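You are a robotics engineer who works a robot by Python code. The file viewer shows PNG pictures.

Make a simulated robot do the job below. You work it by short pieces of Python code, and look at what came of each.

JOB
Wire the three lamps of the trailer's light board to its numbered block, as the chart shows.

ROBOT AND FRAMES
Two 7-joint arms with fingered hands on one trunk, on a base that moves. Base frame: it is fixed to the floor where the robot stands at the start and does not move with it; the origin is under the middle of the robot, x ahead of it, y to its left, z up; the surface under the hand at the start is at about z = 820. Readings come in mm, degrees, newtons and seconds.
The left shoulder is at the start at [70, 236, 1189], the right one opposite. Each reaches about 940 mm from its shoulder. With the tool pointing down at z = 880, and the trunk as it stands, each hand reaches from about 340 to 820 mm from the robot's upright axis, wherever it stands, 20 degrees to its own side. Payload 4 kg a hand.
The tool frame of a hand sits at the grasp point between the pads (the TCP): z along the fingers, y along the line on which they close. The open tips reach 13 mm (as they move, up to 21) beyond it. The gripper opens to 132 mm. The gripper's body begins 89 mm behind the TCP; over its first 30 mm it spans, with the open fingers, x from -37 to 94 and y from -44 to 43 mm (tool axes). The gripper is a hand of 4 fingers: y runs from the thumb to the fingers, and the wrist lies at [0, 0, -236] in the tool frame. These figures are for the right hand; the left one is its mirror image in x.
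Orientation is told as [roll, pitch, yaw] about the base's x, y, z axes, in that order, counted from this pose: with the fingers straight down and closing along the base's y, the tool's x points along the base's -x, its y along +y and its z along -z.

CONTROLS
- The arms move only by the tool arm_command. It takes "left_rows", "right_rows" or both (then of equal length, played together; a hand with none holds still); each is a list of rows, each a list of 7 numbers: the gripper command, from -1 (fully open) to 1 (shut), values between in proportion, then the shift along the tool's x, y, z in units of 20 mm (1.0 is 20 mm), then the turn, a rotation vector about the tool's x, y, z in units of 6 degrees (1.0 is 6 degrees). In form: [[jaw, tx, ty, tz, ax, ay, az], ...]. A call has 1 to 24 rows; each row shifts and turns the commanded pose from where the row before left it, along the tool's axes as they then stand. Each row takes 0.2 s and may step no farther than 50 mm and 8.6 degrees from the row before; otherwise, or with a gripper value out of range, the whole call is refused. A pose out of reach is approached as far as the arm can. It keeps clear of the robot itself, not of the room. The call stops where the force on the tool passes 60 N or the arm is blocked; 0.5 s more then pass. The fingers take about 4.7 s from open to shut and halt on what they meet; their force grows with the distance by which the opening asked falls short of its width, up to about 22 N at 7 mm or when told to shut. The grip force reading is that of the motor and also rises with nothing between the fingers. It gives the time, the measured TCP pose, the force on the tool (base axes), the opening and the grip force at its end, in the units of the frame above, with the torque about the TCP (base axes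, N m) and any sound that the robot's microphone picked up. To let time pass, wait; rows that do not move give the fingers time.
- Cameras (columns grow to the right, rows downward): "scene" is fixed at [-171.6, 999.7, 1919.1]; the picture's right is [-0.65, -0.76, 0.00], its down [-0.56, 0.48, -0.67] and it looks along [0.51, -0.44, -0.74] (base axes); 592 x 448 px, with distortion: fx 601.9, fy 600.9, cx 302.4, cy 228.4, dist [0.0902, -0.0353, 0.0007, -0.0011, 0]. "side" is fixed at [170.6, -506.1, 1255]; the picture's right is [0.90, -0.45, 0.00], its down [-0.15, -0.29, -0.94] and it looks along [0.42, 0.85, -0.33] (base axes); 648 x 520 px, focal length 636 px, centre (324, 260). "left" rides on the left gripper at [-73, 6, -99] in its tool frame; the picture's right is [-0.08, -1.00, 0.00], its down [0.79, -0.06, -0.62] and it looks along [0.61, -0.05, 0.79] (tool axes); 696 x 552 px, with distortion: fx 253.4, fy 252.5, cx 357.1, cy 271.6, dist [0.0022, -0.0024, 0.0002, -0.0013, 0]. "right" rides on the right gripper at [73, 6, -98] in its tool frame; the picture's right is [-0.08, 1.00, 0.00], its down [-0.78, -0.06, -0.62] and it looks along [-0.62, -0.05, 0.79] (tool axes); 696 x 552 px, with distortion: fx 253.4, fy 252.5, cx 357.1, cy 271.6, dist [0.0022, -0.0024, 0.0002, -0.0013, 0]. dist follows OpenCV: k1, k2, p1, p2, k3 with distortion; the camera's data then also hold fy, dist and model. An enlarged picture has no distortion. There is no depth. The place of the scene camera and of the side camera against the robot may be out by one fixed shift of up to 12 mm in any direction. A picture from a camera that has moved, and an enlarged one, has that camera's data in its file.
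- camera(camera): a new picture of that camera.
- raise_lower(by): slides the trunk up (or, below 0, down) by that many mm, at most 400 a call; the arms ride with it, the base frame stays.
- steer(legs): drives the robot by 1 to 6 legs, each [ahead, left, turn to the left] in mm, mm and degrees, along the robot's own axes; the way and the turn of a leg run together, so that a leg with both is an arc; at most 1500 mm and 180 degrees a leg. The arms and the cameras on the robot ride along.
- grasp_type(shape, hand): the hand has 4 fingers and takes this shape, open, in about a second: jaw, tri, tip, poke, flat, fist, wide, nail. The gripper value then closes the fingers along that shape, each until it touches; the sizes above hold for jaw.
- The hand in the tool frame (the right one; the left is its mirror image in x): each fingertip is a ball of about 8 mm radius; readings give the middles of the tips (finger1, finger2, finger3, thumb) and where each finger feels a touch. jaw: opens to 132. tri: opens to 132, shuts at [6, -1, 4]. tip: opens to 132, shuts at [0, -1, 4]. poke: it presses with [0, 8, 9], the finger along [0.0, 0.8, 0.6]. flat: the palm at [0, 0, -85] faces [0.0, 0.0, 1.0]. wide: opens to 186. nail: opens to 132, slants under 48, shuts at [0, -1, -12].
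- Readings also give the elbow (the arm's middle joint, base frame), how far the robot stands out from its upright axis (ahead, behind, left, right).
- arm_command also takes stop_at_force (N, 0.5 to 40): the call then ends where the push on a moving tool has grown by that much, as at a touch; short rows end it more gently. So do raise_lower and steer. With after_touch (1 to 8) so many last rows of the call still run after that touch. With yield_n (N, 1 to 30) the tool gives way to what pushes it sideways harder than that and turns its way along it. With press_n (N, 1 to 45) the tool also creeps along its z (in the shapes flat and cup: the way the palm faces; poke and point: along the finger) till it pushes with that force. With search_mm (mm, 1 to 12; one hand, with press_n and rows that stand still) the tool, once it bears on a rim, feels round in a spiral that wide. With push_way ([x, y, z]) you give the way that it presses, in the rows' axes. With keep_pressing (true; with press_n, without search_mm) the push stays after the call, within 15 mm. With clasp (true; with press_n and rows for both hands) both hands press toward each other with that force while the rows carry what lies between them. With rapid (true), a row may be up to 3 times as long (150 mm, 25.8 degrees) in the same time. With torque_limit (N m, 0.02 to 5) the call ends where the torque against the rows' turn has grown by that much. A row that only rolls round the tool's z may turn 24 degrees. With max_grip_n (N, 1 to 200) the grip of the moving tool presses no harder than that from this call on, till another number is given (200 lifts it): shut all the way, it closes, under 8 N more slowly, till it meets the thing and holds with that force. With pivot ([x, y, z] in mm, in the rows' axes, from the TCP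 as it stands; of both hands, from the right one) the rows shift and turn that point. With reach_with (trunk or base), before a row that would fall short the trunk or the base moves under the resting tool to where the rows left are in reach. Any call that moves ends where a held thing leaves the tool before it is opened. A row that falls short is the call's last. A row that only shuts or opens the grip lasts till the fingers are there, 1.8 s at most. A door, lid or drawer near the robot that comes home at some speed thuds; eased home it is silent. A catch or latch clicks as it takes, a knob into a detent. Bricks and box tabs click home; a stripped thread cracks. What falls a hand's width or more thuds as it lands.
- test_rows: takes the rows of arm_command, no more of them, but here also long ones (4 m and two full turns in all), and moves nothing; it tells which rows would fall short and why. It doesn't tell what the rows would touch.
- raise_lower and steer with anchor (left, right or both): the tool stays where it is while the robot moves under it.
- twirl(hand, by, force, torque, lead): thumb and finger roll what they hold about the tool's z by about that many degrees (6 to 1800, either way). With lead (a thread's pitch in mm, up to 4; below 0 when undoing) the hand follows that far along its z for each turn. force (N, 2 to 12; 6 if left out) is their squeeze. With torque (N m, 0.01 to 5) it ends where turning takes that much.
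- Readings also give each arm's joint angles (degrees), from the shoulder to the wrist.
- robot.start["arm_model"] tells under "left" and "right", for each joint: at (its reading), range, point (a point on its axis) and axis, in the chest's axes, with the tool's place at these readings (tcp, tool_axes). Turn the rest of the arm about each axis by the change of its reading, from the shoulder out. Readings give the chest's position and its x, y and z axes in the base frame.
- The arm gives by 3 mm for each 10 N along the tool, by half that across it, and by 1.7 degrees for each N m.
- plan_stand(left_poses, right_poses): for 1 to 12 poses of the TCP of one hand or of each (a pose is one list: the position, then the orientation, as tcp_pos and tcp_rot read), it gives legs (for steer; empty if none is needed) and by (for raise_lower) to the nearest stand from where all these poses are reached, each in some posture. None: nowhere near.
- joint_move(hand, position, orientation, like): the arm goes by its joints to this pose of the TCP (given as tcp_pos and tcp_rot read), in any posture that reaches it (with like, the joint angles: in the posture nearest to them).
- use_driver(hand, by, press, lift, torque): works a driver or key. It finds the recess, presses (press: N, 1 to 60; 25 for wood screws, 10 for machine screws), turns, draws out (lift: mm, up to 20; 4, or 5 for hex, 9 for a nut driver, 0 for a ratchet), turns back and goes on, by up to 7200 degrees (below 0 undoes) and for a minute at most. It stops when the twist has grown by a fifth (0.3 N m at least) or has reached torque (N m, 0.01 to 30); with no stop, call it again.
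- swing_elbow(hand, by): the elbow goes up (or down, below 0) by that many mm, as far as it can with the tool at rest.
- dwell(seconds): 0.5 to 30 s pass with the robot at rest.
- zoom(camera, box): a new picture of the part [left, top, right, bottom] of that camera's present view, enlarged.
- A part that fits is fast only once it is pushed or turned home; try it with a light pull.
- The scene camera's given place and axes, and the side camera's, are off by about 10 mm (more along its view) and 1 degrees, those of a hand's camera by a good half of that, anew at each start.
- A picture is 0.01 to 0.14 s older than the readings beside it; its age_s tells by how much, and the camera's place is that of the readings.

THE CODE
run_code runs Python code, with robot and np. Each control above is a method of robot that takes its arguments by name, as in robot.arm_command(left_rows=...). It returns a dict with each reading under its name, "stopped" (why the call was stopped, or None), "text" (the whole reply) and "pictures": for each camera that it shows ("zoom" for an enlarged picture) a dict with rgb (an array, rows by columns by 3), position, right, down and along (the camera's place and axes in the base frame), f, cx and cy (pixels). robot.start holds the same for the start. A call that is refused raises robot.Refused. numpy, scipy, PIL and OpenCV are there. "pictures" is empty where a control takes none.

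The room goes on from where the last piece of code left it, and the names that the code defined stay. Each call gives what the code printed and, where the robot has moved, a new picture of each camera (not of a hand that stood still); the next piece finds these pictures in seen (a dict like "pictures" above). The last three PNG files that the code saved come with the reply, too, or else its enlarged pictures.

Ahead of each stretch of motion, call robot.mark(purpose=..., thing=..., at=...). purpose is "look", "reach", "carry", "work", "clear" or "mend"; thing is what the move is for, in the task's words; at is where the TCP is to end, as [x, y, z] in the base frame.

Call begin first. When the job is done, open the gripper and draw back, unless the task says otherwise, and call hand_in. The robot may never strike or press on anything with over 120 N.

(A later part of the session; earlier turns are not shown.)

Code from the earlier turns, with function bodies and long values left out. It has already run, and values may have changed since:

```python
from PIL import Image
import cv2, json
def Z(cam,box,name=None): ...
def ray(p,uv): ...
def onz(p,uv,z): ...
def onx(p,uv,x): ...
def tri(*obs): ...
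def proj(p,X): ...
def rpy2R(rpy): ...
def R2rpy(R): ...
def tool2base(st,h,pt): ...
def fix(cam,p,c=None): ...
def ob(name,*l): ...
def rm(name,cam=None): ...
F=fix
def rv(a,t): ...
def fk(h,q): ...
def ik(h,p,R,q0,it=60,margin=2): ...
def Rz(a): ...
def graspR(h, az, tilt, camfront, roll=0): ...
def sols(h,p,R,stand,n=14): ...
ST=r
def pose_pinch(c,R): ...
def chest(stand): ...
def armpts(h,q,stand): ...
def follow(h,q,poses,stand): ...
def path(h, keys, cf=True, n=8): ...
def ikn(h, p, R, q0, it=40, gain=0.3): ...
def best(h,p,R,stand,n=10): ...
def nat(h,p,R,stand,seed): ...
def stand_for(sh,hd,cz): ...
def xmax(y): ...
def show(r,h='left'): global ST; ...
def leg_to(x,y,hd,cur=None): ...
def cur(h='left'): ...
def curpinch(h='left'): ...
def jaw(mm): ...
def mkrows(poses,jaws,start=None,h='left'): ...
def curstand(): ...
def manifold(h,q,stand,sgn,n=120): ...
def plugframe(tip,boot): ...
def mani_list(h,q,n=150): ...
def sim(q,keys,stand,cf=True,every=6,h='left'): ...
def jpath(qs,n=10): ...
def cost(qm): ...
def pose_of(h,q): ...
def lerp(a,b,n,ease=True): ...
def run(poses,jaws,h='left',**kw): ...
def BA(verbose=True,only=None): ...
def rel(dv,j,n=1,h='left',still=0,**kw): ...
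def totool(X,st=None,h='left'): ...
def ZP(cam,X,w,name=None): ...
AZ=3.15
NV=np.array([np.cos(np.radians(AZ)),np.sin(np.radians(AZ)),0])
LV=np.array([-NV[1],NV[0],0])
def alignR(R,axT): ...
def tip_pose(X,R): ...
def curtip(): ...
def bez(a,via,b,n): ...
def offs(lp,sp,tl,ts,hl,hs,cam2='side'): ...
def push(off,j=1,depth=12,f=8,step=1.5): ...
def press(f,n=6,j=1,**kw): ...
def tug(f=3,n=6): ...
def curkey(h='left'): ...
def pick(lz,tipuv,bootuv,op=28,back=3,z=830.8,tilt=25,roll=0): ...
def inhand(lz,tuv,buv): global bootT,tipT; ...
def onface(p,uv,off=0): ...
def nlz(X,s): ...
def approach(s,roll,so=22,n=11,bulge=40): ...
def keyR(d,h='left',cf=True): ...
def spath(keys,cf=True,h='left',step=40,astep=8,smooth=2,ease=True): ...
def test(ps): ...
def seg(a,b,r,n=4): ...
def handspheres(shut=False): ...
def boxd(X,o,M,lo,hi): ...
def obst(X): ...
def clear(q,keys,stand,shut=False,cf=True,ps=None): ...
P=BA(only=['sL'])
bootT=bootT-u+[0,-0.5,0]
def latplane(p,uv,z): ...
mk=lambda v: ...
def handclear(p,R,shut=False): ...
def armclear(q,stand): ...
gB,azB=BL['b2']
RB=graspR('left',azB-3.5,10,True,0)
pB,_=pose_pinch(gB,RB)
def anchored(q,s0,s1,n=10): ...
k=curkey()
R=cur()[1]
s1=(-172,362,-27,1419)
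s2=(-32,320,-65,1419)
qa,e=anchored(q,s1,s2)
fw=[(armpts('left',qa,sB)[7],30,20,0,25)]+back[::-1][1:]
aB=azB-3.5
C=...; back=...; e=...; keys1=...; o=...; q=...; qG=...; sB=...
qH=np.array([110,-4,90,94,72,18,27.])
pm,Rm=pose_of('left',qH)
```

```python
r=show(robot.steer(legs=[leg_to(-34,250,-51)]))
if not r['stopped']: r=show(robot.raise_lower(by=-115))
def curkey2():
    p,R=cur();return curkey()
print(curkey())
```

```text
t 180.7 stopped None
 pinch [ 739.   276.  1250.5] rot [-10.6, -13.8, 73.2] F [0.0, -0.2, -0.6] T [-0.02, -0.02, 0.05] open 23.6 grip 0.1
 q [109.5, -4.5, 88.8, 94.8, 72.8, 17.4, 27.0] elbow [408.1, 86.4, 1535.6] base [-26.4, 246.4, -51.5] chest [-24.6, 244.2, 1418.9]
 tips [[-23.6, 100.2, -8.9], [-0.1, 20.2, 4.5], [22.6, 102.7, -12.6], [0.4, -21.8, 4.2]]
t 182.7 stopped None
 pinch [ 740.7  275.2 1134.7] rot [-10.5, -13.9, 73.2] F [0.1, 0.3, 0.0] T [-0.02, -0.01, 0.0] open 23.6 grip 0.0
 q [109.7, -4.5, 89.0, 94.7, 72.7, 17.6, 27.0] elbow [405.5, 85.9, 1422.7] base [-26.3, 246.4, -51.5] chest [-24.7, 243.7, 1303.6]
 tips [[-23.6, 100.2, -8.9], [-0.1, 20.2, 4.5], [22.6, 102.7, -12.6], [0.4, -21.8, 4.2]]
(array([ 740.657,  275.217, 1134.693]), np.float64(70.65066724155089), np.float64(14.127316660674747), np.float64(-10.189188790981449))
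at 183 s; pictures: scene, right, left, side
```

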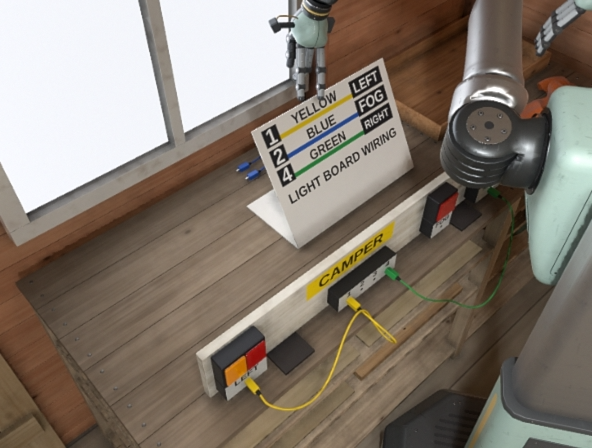

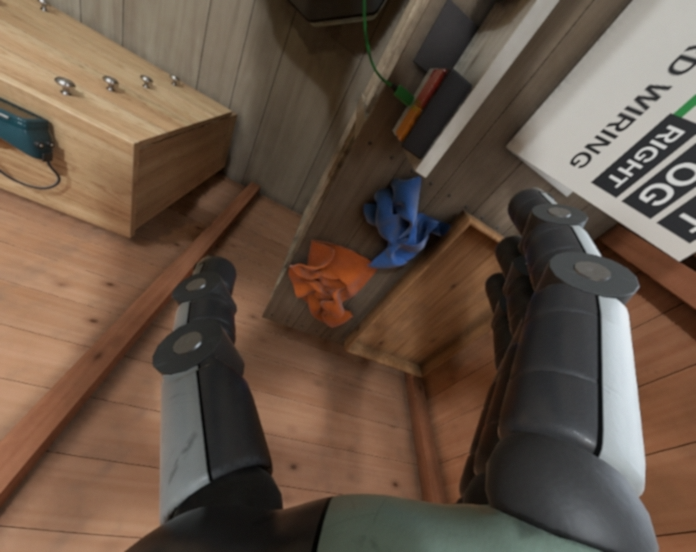

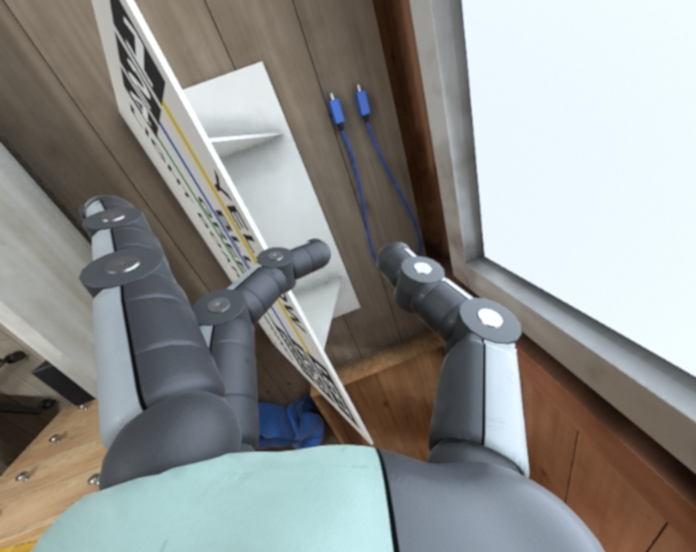

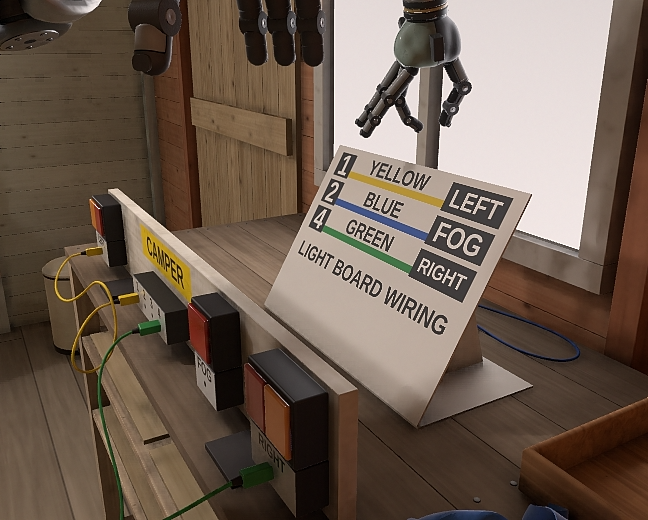

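```python
L6=seen['left'];l_b5=Z('left',[200,70,380,213],'z2.png')
im=L6['rgb'].copy();f_=F('left',L6)
def line(a,b,col):
    pts=np.array([proj(f_,x) for x in np.linspace(a,b,20)]).round().astype(np.int32);cv2.polylines(im,[pts],False,col,1)
o_=np.array([908,79,0.])
for z in (904,951): line(o_+[0,0,z],o_+[0,0,z]+LV*400,(255,0,0))
line(o_+[0,0,904],o_+[0,0,1200],(255,0,0))
line(P['chTL'],P['chTR'],(255,0,255))
Image.fromarray(im).save('z1.png')
k=curkey()
keys=[k,([812,350,1135],aB,10,0),([815,364,1060],aB,10,0),([812,365,960],aB,10,0),(gB+[2,1,70],aB,10,0)]
sim(ST['left_joint angles'],keys,curstand(),every=3);qq=clear(ST['left_joint angles'],keys,curstand());test(spath(keys))
```

```text
[ 801.  339. 1132.] [115.  22.  99.  61.  77.  37.  51.] 0.0 el [ 501.  214. 1434.]
      [ 813.  363. 1032.] [106.  29. 107.  55.  71.  33.  52.] 0.0 el [ 529.  239. 1375.]
      [804. 364. 923.] [ 94.  29. 114.  55.  64.  25.  52.] 0.0 el [ 534.  231. 1311.]
      [800. 364. 905.] [ 92.  29. 115.  55.  63.  24.  52.] 0.0 el [ 534.  230. 1300.]
  clearance {('hand', 'chart'): (18, '8/18'), ('hand', 'frame'): (13, '9/18'), ('hand', 'wall'): (40, '9/18'), ('arm', 'frame'): (39, '9/18'), ('hand', 'gusset'): (5, '18/18')} maxerr 0.1
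every row is in reach
at 183 s; pictures: scene, side, z2.png, z1.png
```

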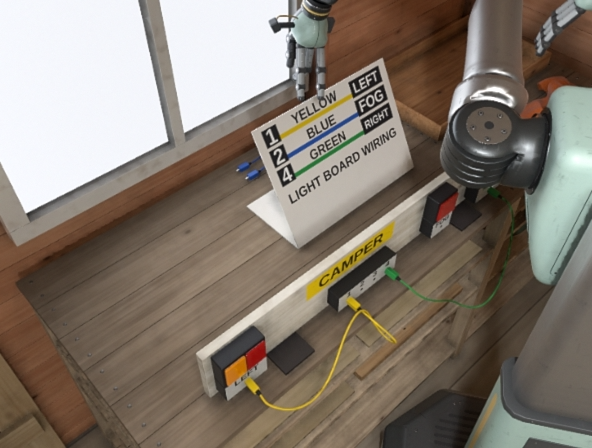

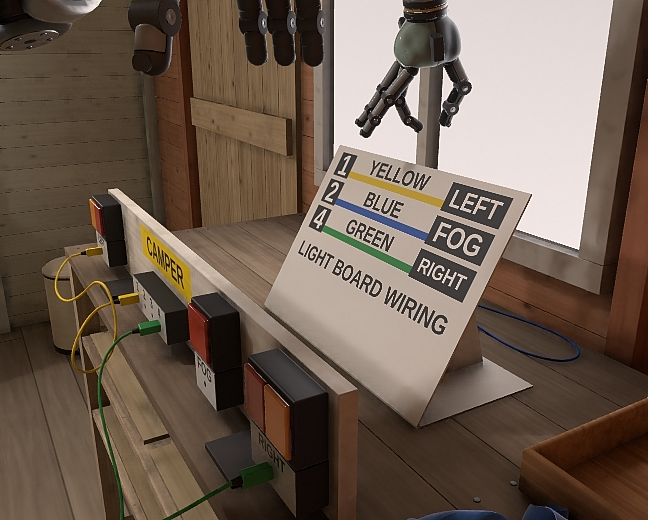

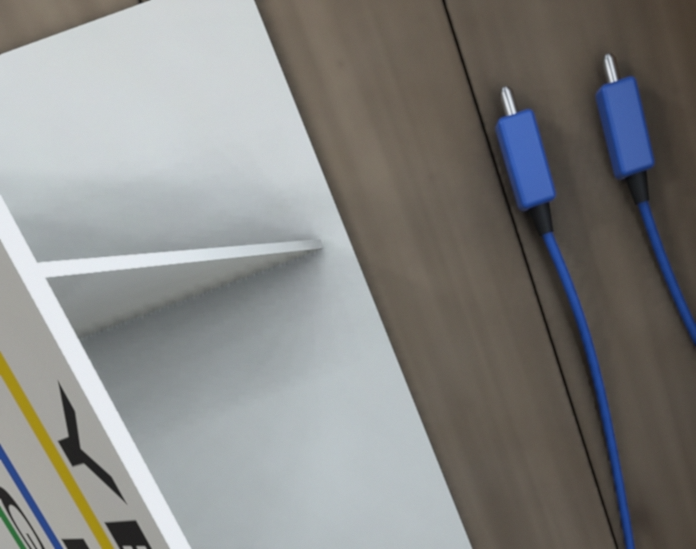

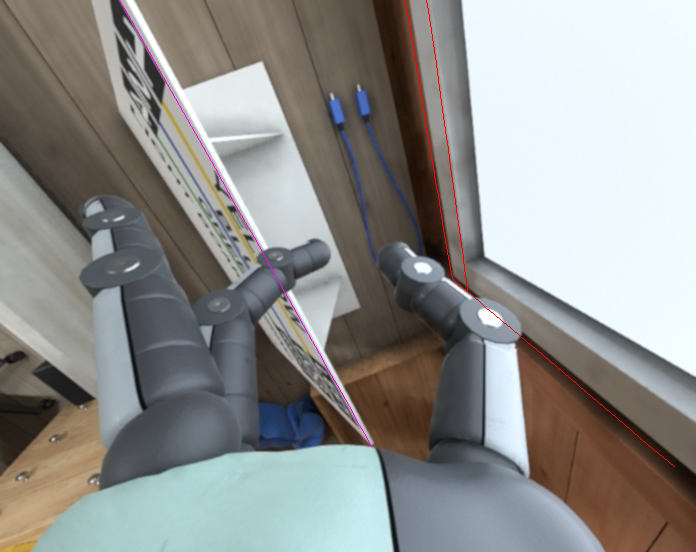

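```python
f_=F('left',l_b5);print('gusset',onz(f_,(320,239),824).round(1),onz(f_,(323,249),824).round(1),'b2',onz(f_,(505,88),827.4).round(1),onz(f_,(546,233),827.4).round(1))
keys[-1]=(gB+[2,0,45],aB,10,0)
r=run(spath(keys,step=22),jaw(24))
print(armclear(ST['left_joint angles'],curstand()),handclear(*cur()))
l_b6=Z('left',[240,130,480,320],'z1.png')
```

```text
gusset [715.2 362.3 824. ] [715.  358.9 824. ] b2 [797.7 391.3 827.4] [799.1 342.7 827.4]
t 186.4 stopped None
 pinch [802.7 364.1 873.8] rot [0.1, -10.1, 89.3] F [0.5, -0.6, 0.7] T [-0.01, 0.01, -0.01] open 23.6 grip 0.1
 q [92.3, 30.3, 122.4, 55.4, 55.3, 27.4, 47.5] elbow [533.5, 237.5, 1299.2] base [-26.3, 246.4, -51.5] chest [-23.4, 244.4, 1304.1]
 tips [[-23.6, 100.2, -8.9], [-0.1, 20.2, 4.5], [22.6, 102.7, -12.6], [0.4, -21.8, 4.2]]
  left joints allow a turn about the tool's z of [250.0, -150.0]
52.83463632548879 {'gusset': 6, 'frame': 25, 'table': 58}
at 186 s; pictures: scene, left, side, z1.png
```

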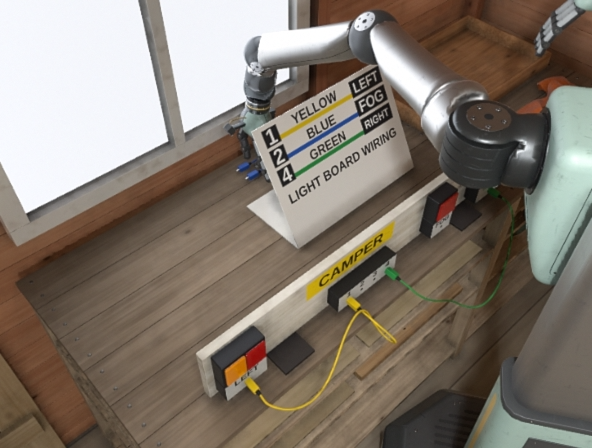

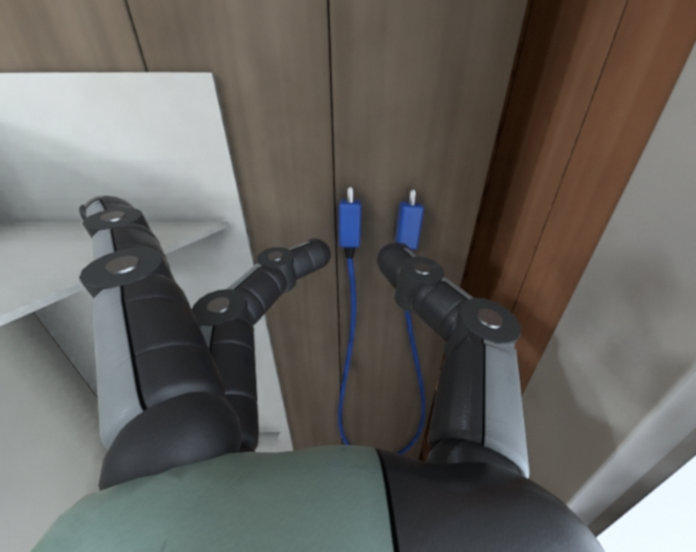

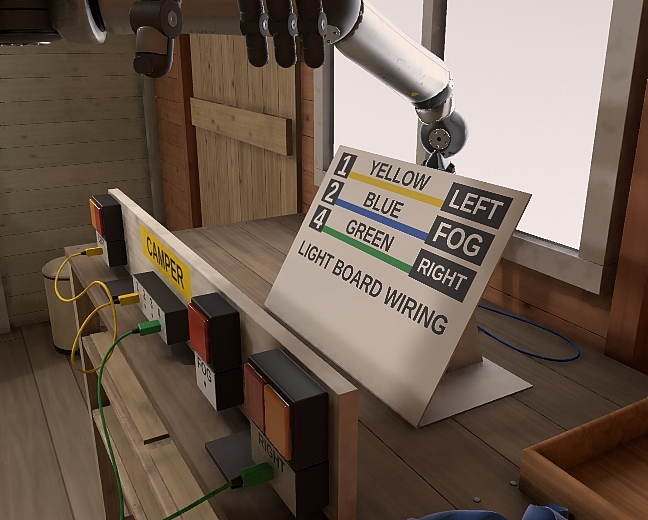

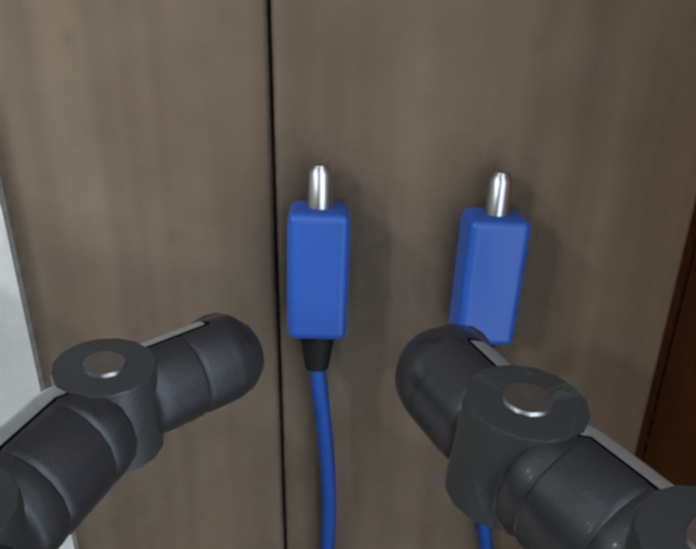

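```python
f_=F('left',l_b6);c,az,d=plugframe(onz(f_,(319,167),827.4),onz(f_,(317,369),827.4));print(c,az)
gc=c-3*d+[-0.8,0,0];gc[2]=830.6
Rg=graspR('left',90,10,True,0);print(handclear(*pose_pinch(gc,Rg)))
r=run(lerp(cur(),pose_pinch(gc+[0,0,14],Rg),4)+lerp(pose_pinch(gc+[0,0,14],Rg),pose_pinch(gc,Rg),4,False),jaw(20.5),stop_at_force=3);print(gc)
if np.linalg.norm(curpinch()-gc)<2.8 and curpinch()[2]<832.2:
    r=show(robot.arm_command(left_rows=[[jaw(5),0,0,0,0,0,0]]*2))
l_b7=Z('left',[240,130,480,320],'z1.png')
```

```text
[798.307 366.866 827.4  ] 92.35149121216816
{'gusset': 5, 'frame': 36, 'table': 15}
t 188.8 stopped None
 pinch [799.1 364.8 831.1] rot [-0.1, -9.8, 90.0] F [0.9, -0.6, 1.3] T [-0.03, -0.02, 0.03] open 19.6 grip 0.1
 q [87.0, 31.6, 126.7, 51.9, 52.6, 25.9, 49.0] elbow [532.4, 247.1, 1271.8] base [-26.3, 246.4, -51.5] chest [-23.4, 244.5, 1304.1]
 tips [[-23.6, 102.9, -13.2], [0.5, 17.9, 4.8], [23.2, 103.0, -11.9], [0.4, -20.2, 3.8]]
  left_touch [None, None, None, [6.0, -23.5, 15.3]]
  left joints allow a turn about the tool's z of [360.0, -140.0]
[797.63  363.868 830.6  ]
t 190.1 stopped None
 pinch [798.9 364.7 831.1] rot [-0.1, -9.8, 90.0] F [-0.5, -0.5, -0.5] T [0.01, 0.02, 0.01] open 10.5 grip 19.3
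 q [87.0, 31.5, 126.7, 51.9, 52.7, 25.8, 49.0] elbow [532.4, 247.1, 1271.8] base [-26.3, 246.4, -51.5] chest [-23.5, 244.5, 1304.1]
 tips [[-23.0, 92.1, -4.2], [-0.4, 11.8, 4.9], [23.1, 91.6, -3.6], [0.0, -12.7, 2.3]]
  left_mean force [-0.12, 0.03, 0.32]
  left_touch [None, [0.2, 6.6, 3.9], None, [0.0, -7.7, 3.4]]
  right_mean force [0.05, 0.03, 0.05]
  left joints allow a turn about the tool's z of [360.0, -140.0]
at 190 s; pictures: scene, left, side, z1.png
```

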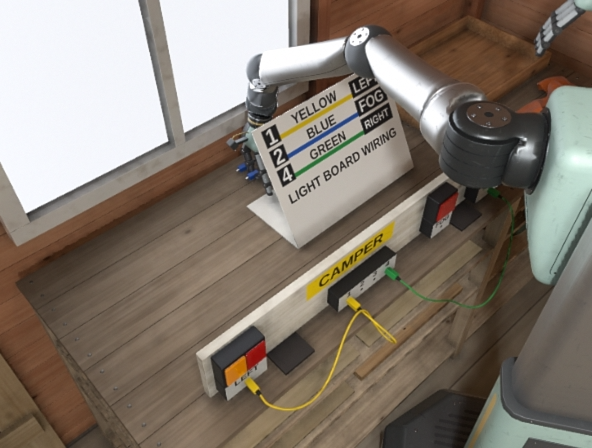

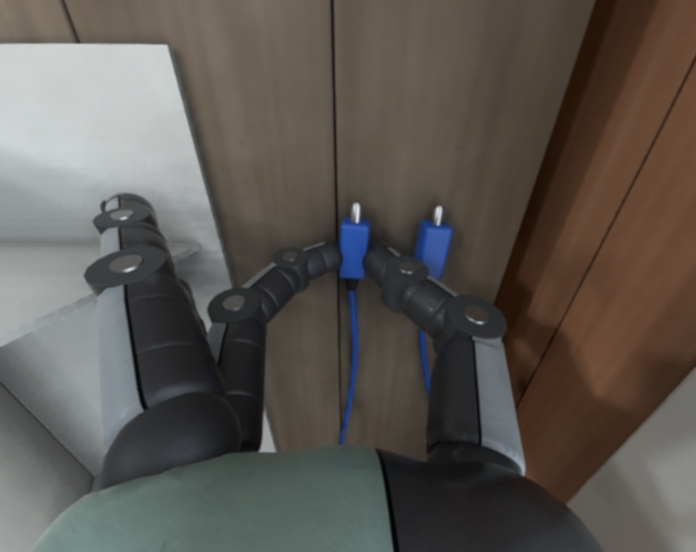

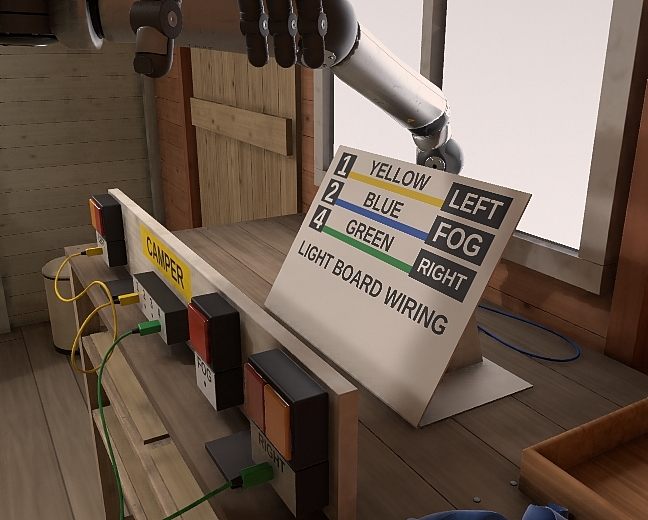

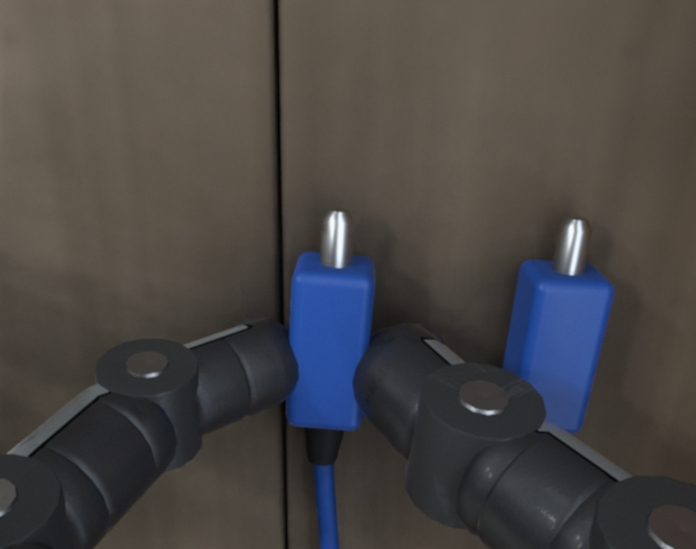

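```python
inhand(l_b7,(336.5,214),(323,462))
k=curkey()
up=[k,(k[0]+[2,0,70],)+k[1:],([812,366,1000],90,10,0),([810,400,1120],75,10,0,15),([785,450,1210],35,10,0,50)]
q=sim(ST['left_joint angles'],up,curstand(),every=3);clear(ST['left_joint angles'],up,curstand());test(spath(up))
s2=curstand()[:3]+(1419,)
ml=mani_list('left',q)
for qq in ml[::4]: print('  ',qq.round(),round(armclear(qq,s2)),armpts('left',qq,s2)[3].round())
```

```text
tipT [-24.475   1.149  12.547] bootT [25.279  0.276  3.955] 50.49749347667198
      [804. 364. 934.] [ 98.  30. 118.  58.  58.  30.  47.] 0.0 el [ 533.  234. 1333.]
      [ 810.  378. 1051.] [109.  23. 103.  71.  63.  26.  37.] 0.0 el [ 510.  206. 1401.]
      [ 803.  408. 1136.] [111.  12.  90.  94.  63.   5.  10.] 0.0 el [ 473.  155. 1428.]
      [ 791.  431. 1180.] [111.   7.  85. 111.  62. -17. -17.] 0.0 el [ 457.  135. 1430.]
      [ 781.  450. 1212.] [112.   9.  83. 120.  64. -36. -40.] 0.0 el [ 461.  142. 1435.]
  clearance {('hand', 'gusset'): (-11, '11/26'), ('hand', 'frame'): (18, '9/26'), ('hand', 'chart'): (13, '14/26')} maxerr 0.1
every row is in reach
   [ 93.  12.  72. 118.  82. -43. -33.] 265 [ 487.  138. 1450.]
   [106.   9.  79. 120.  70. -38. -37.] 265 [ 470.  136. 1517.]
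   [118.   8.  87. 121.  58. -34. -42.] 265 [ 450.  153. 1581.]
   [131.   9.  95. 122.  46. -30. -47.] 265 [ 428.  187. 1639.]
   [143.  11. 102. 122.  34. -27. -53.] 265 [ 405.  236. 1685.]
   [156.  15. 109. 123.  22. -25. -59.] 265 [ 382.  296. 1715.]
   [168.  20. 114. 123.  10. -24. -65.] 265 [ 361.  365. 1728.]
at 190 s; pictures: scene, side
```

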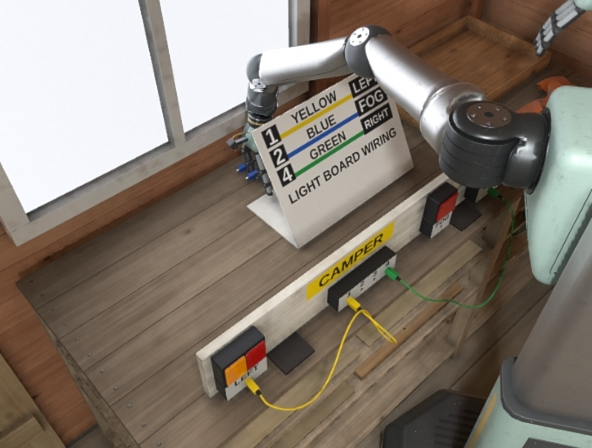

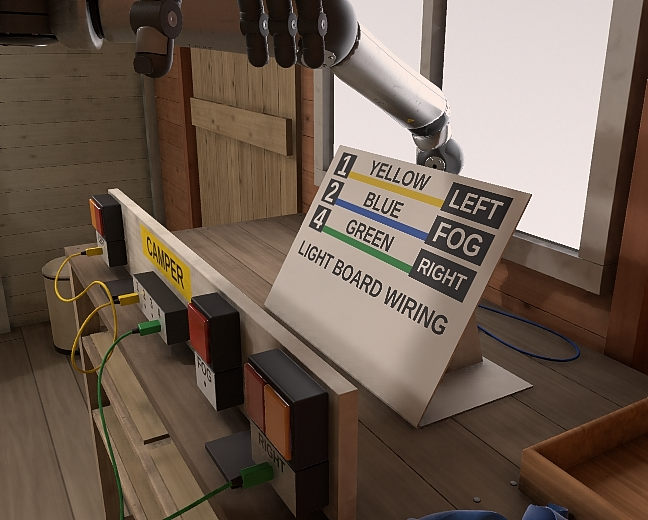

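```python
up=[k,(k[0]+[2,0,70],)+k[1:],([811,365,980],90,10,0),([811,365,1120],90,10,0),([790,470,1250],65,45,0,15),([730,610,1380],45,85,0,0)]
q=sim(ST['left_joint angles'],up,curstand(),every=3);clear(ST['left_joint angles'],up,curstand());test(spath(up))
ml=mani_list('left',q)
for qq in ml[::5]: print('  ',qq.round(),round(armclear(qq,s2)),armpts('left',qq,s2)[3].round())
```

```text
[804. 364. 933.] [ 98.  30. 118.  58.  58.  30.  47.] 0.0 el [ 534.  234. 1332.]
      [ 810.  364. 1049.] [111.  29. 110.  59.  65.  39.  48.] 0.0 el [ 522.  240. 1402.]
      [ 804.  393. 1157.] [115.  17.  94.  70.  67.  37.  37.] 0.0 el [ 488.  189. 1439.]
      [ 791.  446. 1225.] [103.   4.  77.  91.  58.  21.  17.] 0.0 el [ 450.  108. 1393.]
      [ 767.  513. 1294.] [ 92.  -0.  67. 108.  48.   3.   0.] 0.0 el [ 437.   81. 1332.]
      [ 732.  593. 1368.] [ 87.   6.  64. 122.  38. -24. -15.] 0.0 el [ 465.  108. 1301.]
      [ 726.  607. 1380.] [ 87.   8.  64. 123.  37. -30. -16.] 0.0 el [ 474.  119. 1301.]
  clearance {('hand', 'gusset'): (6, '2/34'), ('hand', 'frame'): (16, '10/34'), ('arm', 'frame'): (42, '12/34'), ('hand', 'wall'): (43, '10/34'), ('hand', 'chart'): (14, '13/34')} maxerr 0.1
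every row is in reach
   [168.  12. 120. 123. -42. -31. -56.] 286 [ 328.  333. 1745.]
   [154.   5. 111. 124. -28. -28. -49.] 286 [ 349.  248. 1723.]
   [139.   1. 100. 124. -13. -27. -41.] 286 [ 376.  178. 1677.]
   [123.   0.  89. 124.   2. -26. -34.] 286 [ 407.  129. 1611.]
   [108.   2.  78. 124.  16. -27. -27.] 286 [ 437.  105. 1533.]
   [ 93.   6.  68. 124.  31. -29. -19.] 286 [ 465.  109. 1449.]
   [ 78.  13.  59. 123.  45. -32. -12.] 286 [ 486.  142. 1368.]
   [ 64.  21.  51. 122.  60. -37.  -5.] 225 [ 500.  201. 1301.]
   [ 50.  32.  45. 120.  75. -43.   1.] 184 [ 504.  278. 1257.]
at 190 s; pictures: scene, side
```

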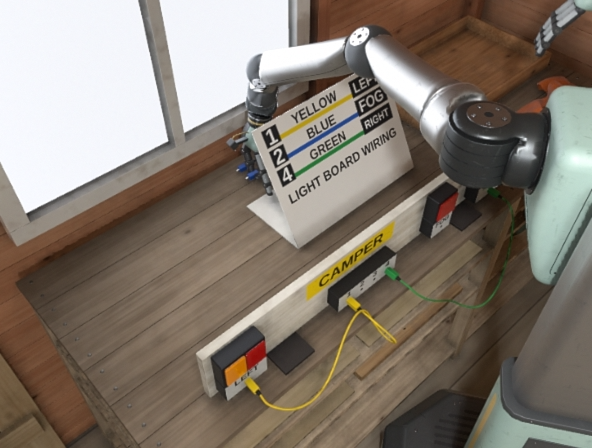

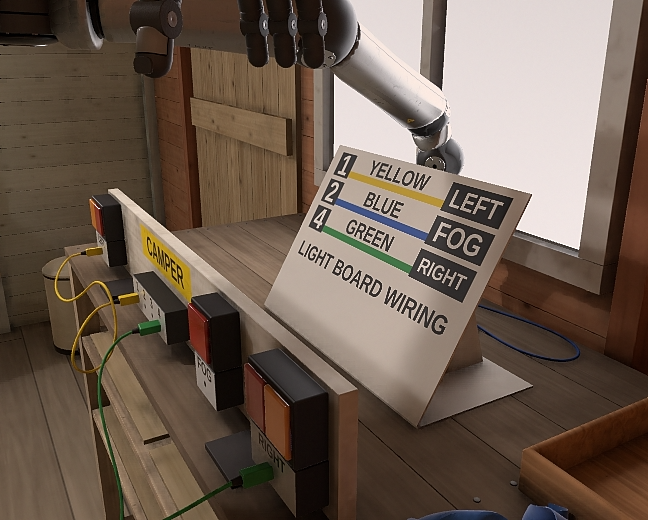

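```python
up=[k,(k[0]+[2,0,70],)+k[1:],([811,365,980],90,10,0),([811,365,1130],90,10,0),([790,490,1270],60,55,0,15),([715,690,1380],40,92,0,0)]
q=sim(ST['left_joint angles'],up,curstand(),every=4);clear(ST['left_joint angles'],up,curstand())
dn=[([715,690,1495],40,92,0,0),([690,620,1400],10,85,0,0),([650,560,1260],AZ,55,0,0)]
q2=sim(q,dn,s2,every=2)
s3=(-370,290,-51.5,1419)
sim(q2,[([306,604,1260],AZ,55,0,0),([260,440,1040],AZ,18,0,0),([270,420,870],AZ,10,10,0)],s3,every=2)
robot.mark(purpose='carry',thing='blue lead to socket 2',at=[715,690,1495])
ps=spath(up,step=30,astep=8);print(len(ps))
if test(ps): r=run(ps,jaw(5))
```

```text
[808. 364. 972.] [103.  29. 115.  59.  61.  33.  47.] 0.0 el [ 531.  235. 1356.]
      [ 808.  377. 1126.] [117.  24. 102.  62.  68.  42.  45.] 0.0 el [ 504.  225. 1437.]
      [ 796.  441. 1221.] [103.   4.  78.  89.  59.  23.  19.] 0.0 el [ 452.  109. 1389.]
      [ 766.  541. 1299.] [ 87.   1.  68. 113.  42.  -6.   0.] 0.0 el [ 445.   86. 1301.]
      [ 717.  671. 1371.] [ 83.  19.  71. 123.  27. -47.  -7.] 0.1 el [ 510.  176. 1275.]
      [ 711.  687. 1380.] [ 83.  22.  73. 123.  24. -52.  -6.] 0.0 el [ 519.  194. 1277.]
  clearance {('hand', 'gusset'): (6, '2/38'), ('hand', 'frame'): (16, '10/38'), ('hand', 'wall'): (43, '10/38'), ('arm', 'frame'): (42, '12/38'), ('hand', 'chart'): (15, '13/38')} maxerr 0.1
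      [ 702.  663. 1461.] [ 79.  25.  74. 127.  36. -69. -14.] 0.0 el [ 524.  214. 1370.]
      [ 688.  629. 1410.] [ 50.  32.  78. 130.  55. -94.  -9.] 0.0 el [ 500.  295. 1245.]
      [ 670.  596. 1345.] [  30.   28.   84.  132.   51. -106.    6.] 0.1 el [ 444.  336. 1170.]
      [ 651.  567. 1279.] [  16.   22.   83.  134.   45. -113.   21.] 0.0 el [ 384.  366. 1124.]
      [ 646.  560. 1263.] [  19.   20.   85.  134.   34. -113.   26.] 0.3 el [ 385.  344. 1124.]
      [ 293.  571. 1219.] [  13.   14.   80.  136.   31. -112.   35.] 0.0 el [  -5.  389. 1099.]
      [ 282.  528. 1161.] [   4.    8.   72.  136.   27. -111.   50.] 0.0 el [ -61.  400. 1081.]
      [ 271.  487. 1101.] [  -3.    4.   63.  133.   23. -109.   63.] 0.0 el [-100.  415. 1075.]
      [ 264.  452. 1036.] [  -8.    4.   54.  127.   20. -107.   74.] 0.0 el [-121.  429. 1075.]
      [264. 431. 966.] [ -11.    4.   46.  118.   19. -101.   82.] 0.0 el [-129.  442. 1077.]
      [268. 422. 893.] [-12.   7.  39. 106.  19. -94.  89.] 0.0 el [-121.  454. 1080.]
      [269. 420. 874.] [-12.   8.  37. 102.  19. -92.  90.] 0.0 el [-117.  456. 1080.]
26
every row is in reach
t 197.2 stopped None
 pinch [ 712.6  690.1 1381.2] rot [178.2, -88.1, -138.2] F [0.2, -0.1, -0.7] T [-0.01, -0.01, -0.03] open 10.3 grip 16.7
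 q [82.5, 22.2, 71.5, 123.8, 25.9, -52.6, -6.8] elbow [514.7, 198.3, 1274.8] base [-26.3, 246.4, -51.5] chest [-24.0, 244.3, 1303.5]
 tips [[-22.9, 78.4, 5.0], [-0.4, 11.8, 4.9], [21.9, 78.0, 2.7], [0.0, -12.7, 2.3]]
  left_touch [None, [0.1, 7.3, 4.1], None, [-0.2, -6.6, 2.9]]
  left joints allow a turn about the tool's z of [340.0, -240.0]
at 197 s; pictures: scene, left, side
```

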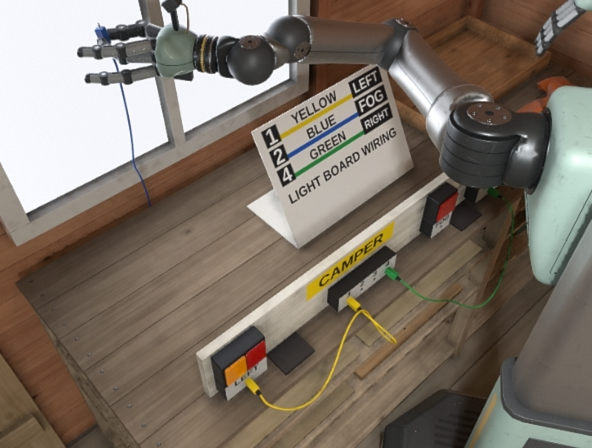

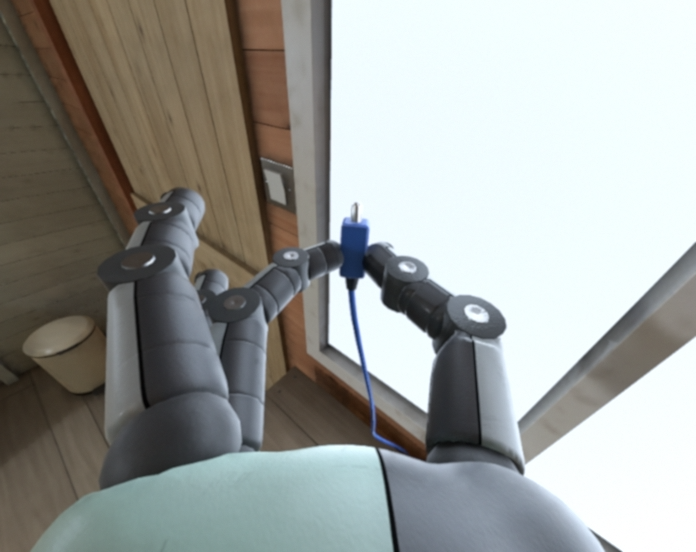

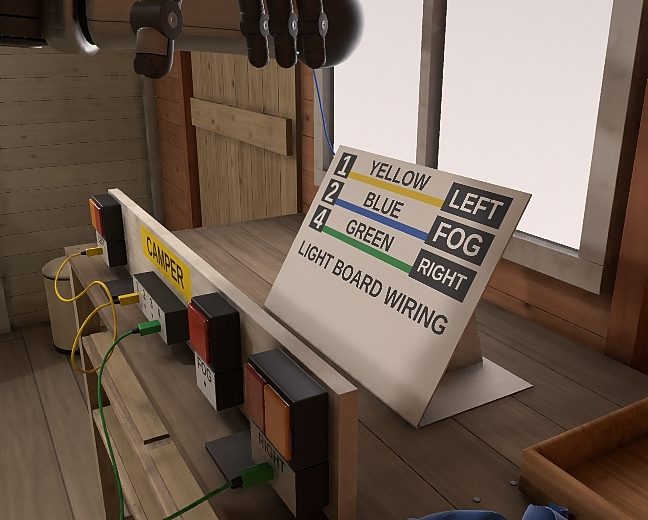

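```python
a=Z('scene',[105,160,204,235],'z1.png')
print(onz(F('scene',seen['scene']),(150,207),821))
b=Z('left',[320,360,480,487],'z2.png')
```

```text
[872.004 633.899 821.   ]
at 200 s; pictures: z1.png, z2.png
```

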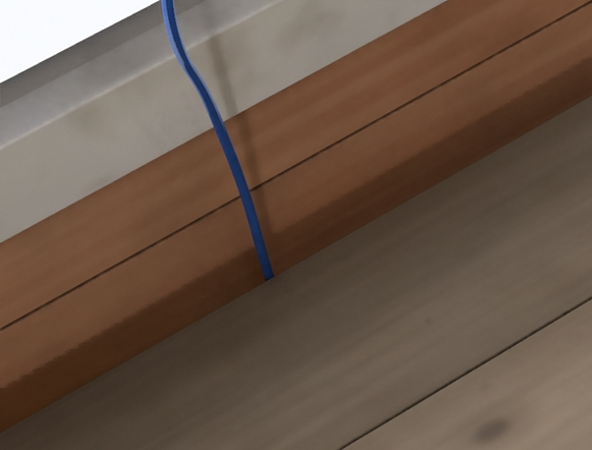

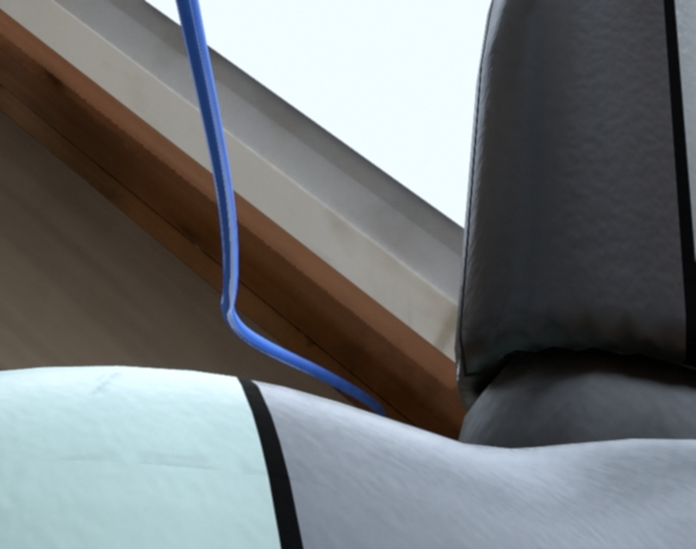

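```python
robot.mark(purpose='carry',thing='blue lead to socket 2',at=[712,690,1510])
r=show(robot.raise_lower(by=125,stop_at_force=4))
a=Z('scene',[70,140,270,291],'z1.png')
```

```text
t 208.2 stopped None
 pinch [ 712.2  689.4 1505.7] rot [177.7, -88.1, -137.8] F [-0.3, 0.4, -0.5] T [0.0, 0.0, -0.01] open 9.5 grip 14.7
 q [83.0, 22.1, 71.6, 123.9, 25.7, -52.6, -7.2] elbow [515.7, 192.4, 1400.1] base [-26.3, 246.4, -51.5] chest [-23.7, 244.0, 1428.7]
 tips [[-22.9, 78.4, 5.0], [-0.4, 11.8, 4.9], [21.9, 78.0, 2.7], [0.2, -13.3, 3.4]]
  left_touch [None, [0.0, 7.9, 4.6], None, [0.3, -6.6, 4.4]]
at 208 s; pictures: scene, right, left, side, z1.png
```

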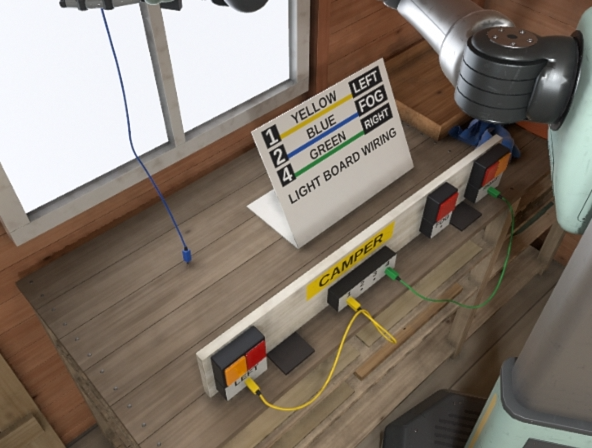

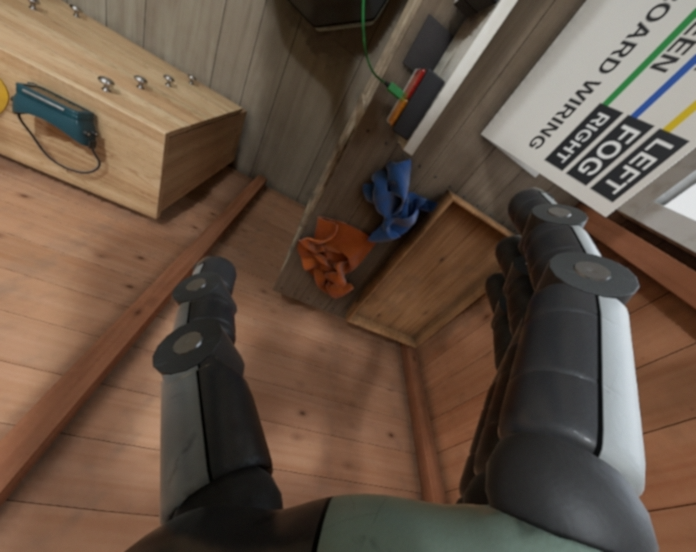

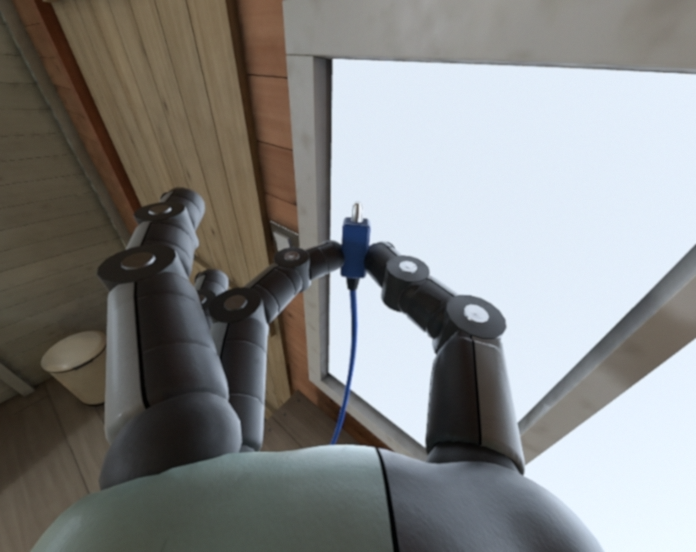

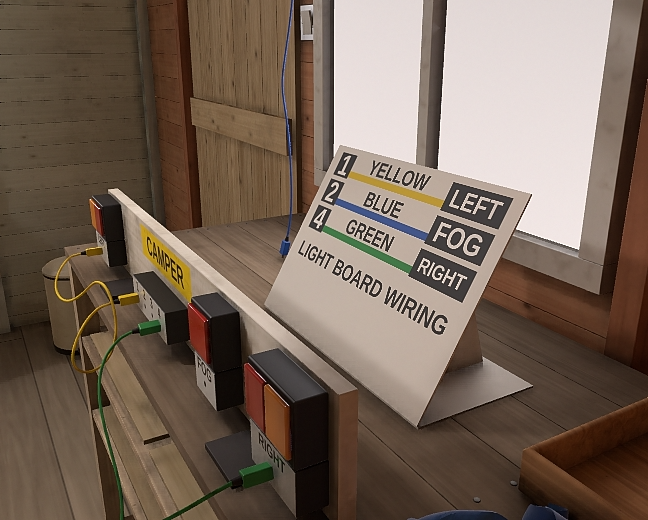

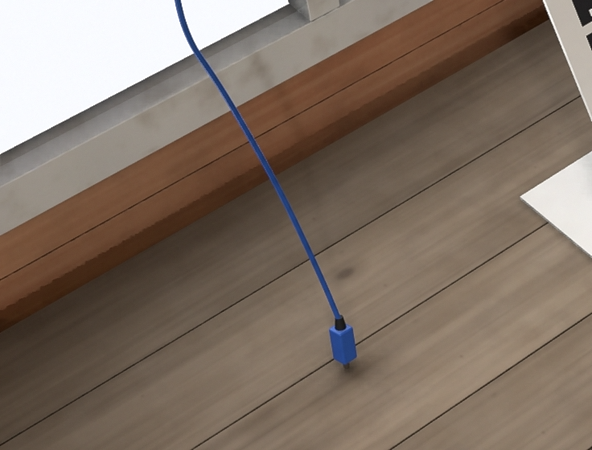

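```python
dn=[(curpinch(),40,92,0,0),([670,640,1460],20,88,0,0),([650,580,1360],AZ,72,0,0),([650,540,1270],AZ,58,0,0)]
sim(ST['left_joint angles'],dn,curstand(),every=2)
ps=spath(dn,step=20,astep=6);print(len(ps))
if test(ps): r=run(ps,jaw(5))
```

```text
[ 684.  659. 1479.] [ 69.  30.  69. 130.  55. -74. -20.] 0.1 el [ 527.  249. 1341.]
      [ 659.  620. 1428.] [  20.   36.   79.  134.   74. -103.    2.] 0.0 el [ 442.  405. 1186.]
      [ 648.  582. 1361.] [  22.   28.   84.  136.   54. -113.   10.] 0.2 el [ 422.  369. 1162.]
      [ 646.  548. 1290.] [  20.   19.   83.  137.   42. -111.   20.] 0.0 el [ 385.  334. 1133.]
      [ 646.  540. 1272.] [  18.   17.   82.  137.   41. -110.   23.] 0.0 el [ 370.  333. 1124.]
16
every row is in reach
t 213.2 stopped None
 pinch [ 648.7  538.8 1271.8] rot [-0.3, -58.0, 3.3] F [0.1, 0.7, -1.1] T [0.0, 0.01, 0.01] open 9.5 grip 14.2
 q [7.2, 19.4, 76.6, 137.4, 56.3, -111.9, 20.9] elbow [341.7, 393.7, 1114.9] base [-26.3, 246.4, -51.5] chest [-23.7, 245.2, 1429.2]
 tips [[-22.9, 78.4, 5.0], [-0.4, 11.8, 4.9], [21.9, 78.0, 2.7], [0.2, -13.3, 3.4]]
  left_touch [None, [0.2, 7.9, 5.0], None, [0.2, -6.1, 4.2]]
  left joints allow a turn about the tool's z of [200.0, -150.0]
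at 213 s; pictures: scene, left, side
```

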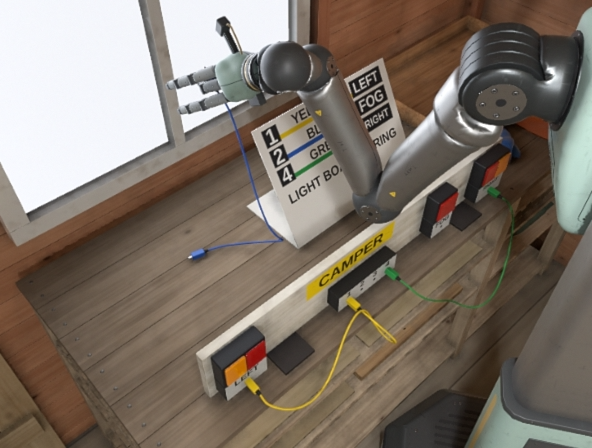

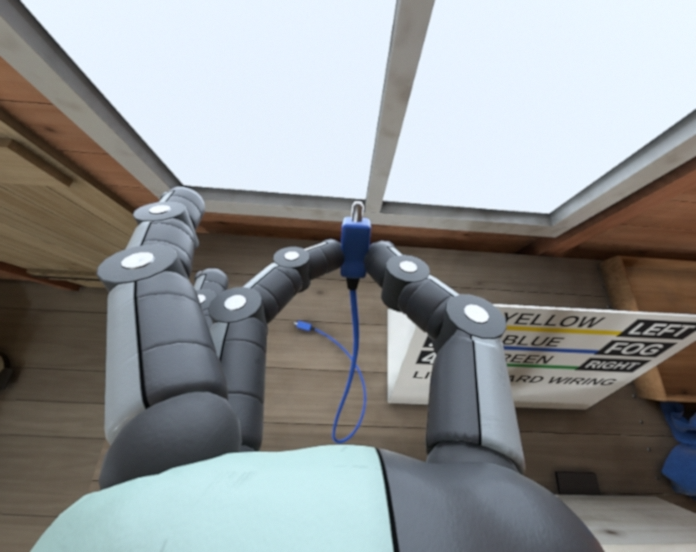

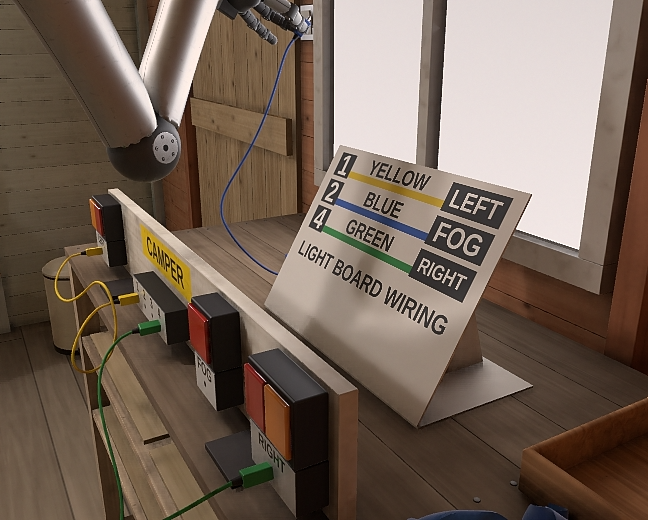

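```python
robot.mark(purpose='carry',thing='blue plug to socket 2',at=[275,420,872])
r=show(robot.steer(legs=[leg_to(-395,275,ST['robot x, y, heading'][2])]))
f_=F('left',seen['left'])
def tool_on_x(uv,x,f_=f_):
    o,d=ray(f_,uv);o=totool(o);d=cur()[1].T@d;return (o+d*(x-o[0])/d[0]).round(1)
print('f1 DIP',tool_on_x((156,211),-33),'PIP',tool_on_x((134,261),-33.5),'f2 DIP',tool_on_x((291,256),-10),'PIP',tool_on_x((234,302),-10.5),'th DIP',tool_on_x((408,266),-11.5),'PIP',tool_on_x((478,314),-13))
l_b9=Z('left',[240,130,480,320],'z1.png');sd_b9=ZP('side',curpinch(),80,'z2.png');print(proj(F('side',sd_b9),curtip()),proj(F('side',sd_b9),tool2base(ST,'left',bootT)))
```

```text
t 215.6 stopped None
 pinch [ 285.5  562.3 1273.7] rot [0.4, -58.2, 2.3] F [-0.4, -0.5, 0.1] T [-0.04, -0.04, 0.02] open 9.5 grip 13.9
 q [7.3, 19.2, 76.3, 137.3, 56.3, -111.4, 20.6] elbow [-20.7, 414.8, 1116.4] base [-393.0, 278.5, -51.6] chest [-393.3, 276.0, 1430.5]
 tips [[-22.9, 78.4, 5.0], [-0.4, 11.8, 4.9], [21.9, 78.0, 2.7], [0.2, -13.3, 3.4]]
  left_touch [None, [0.3, 7.3, 5.3], None, [-0.2, -7.4, 3.7]]
f1 DIP [-33.  316.5 635.8] PIP [-33.5 255.2 486.8] f2 DIP [-10.   57.3 558. ] PIP [-10.5 108.4 443.4] th DIP [ -11.5 -142.8  551.9] PIP [ -13.  -226.6  448. ]
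[428.1   115.459] [263.96 332.35]
at 217 s; pictures: scene, right, left, side, z1.png, z2.png
```

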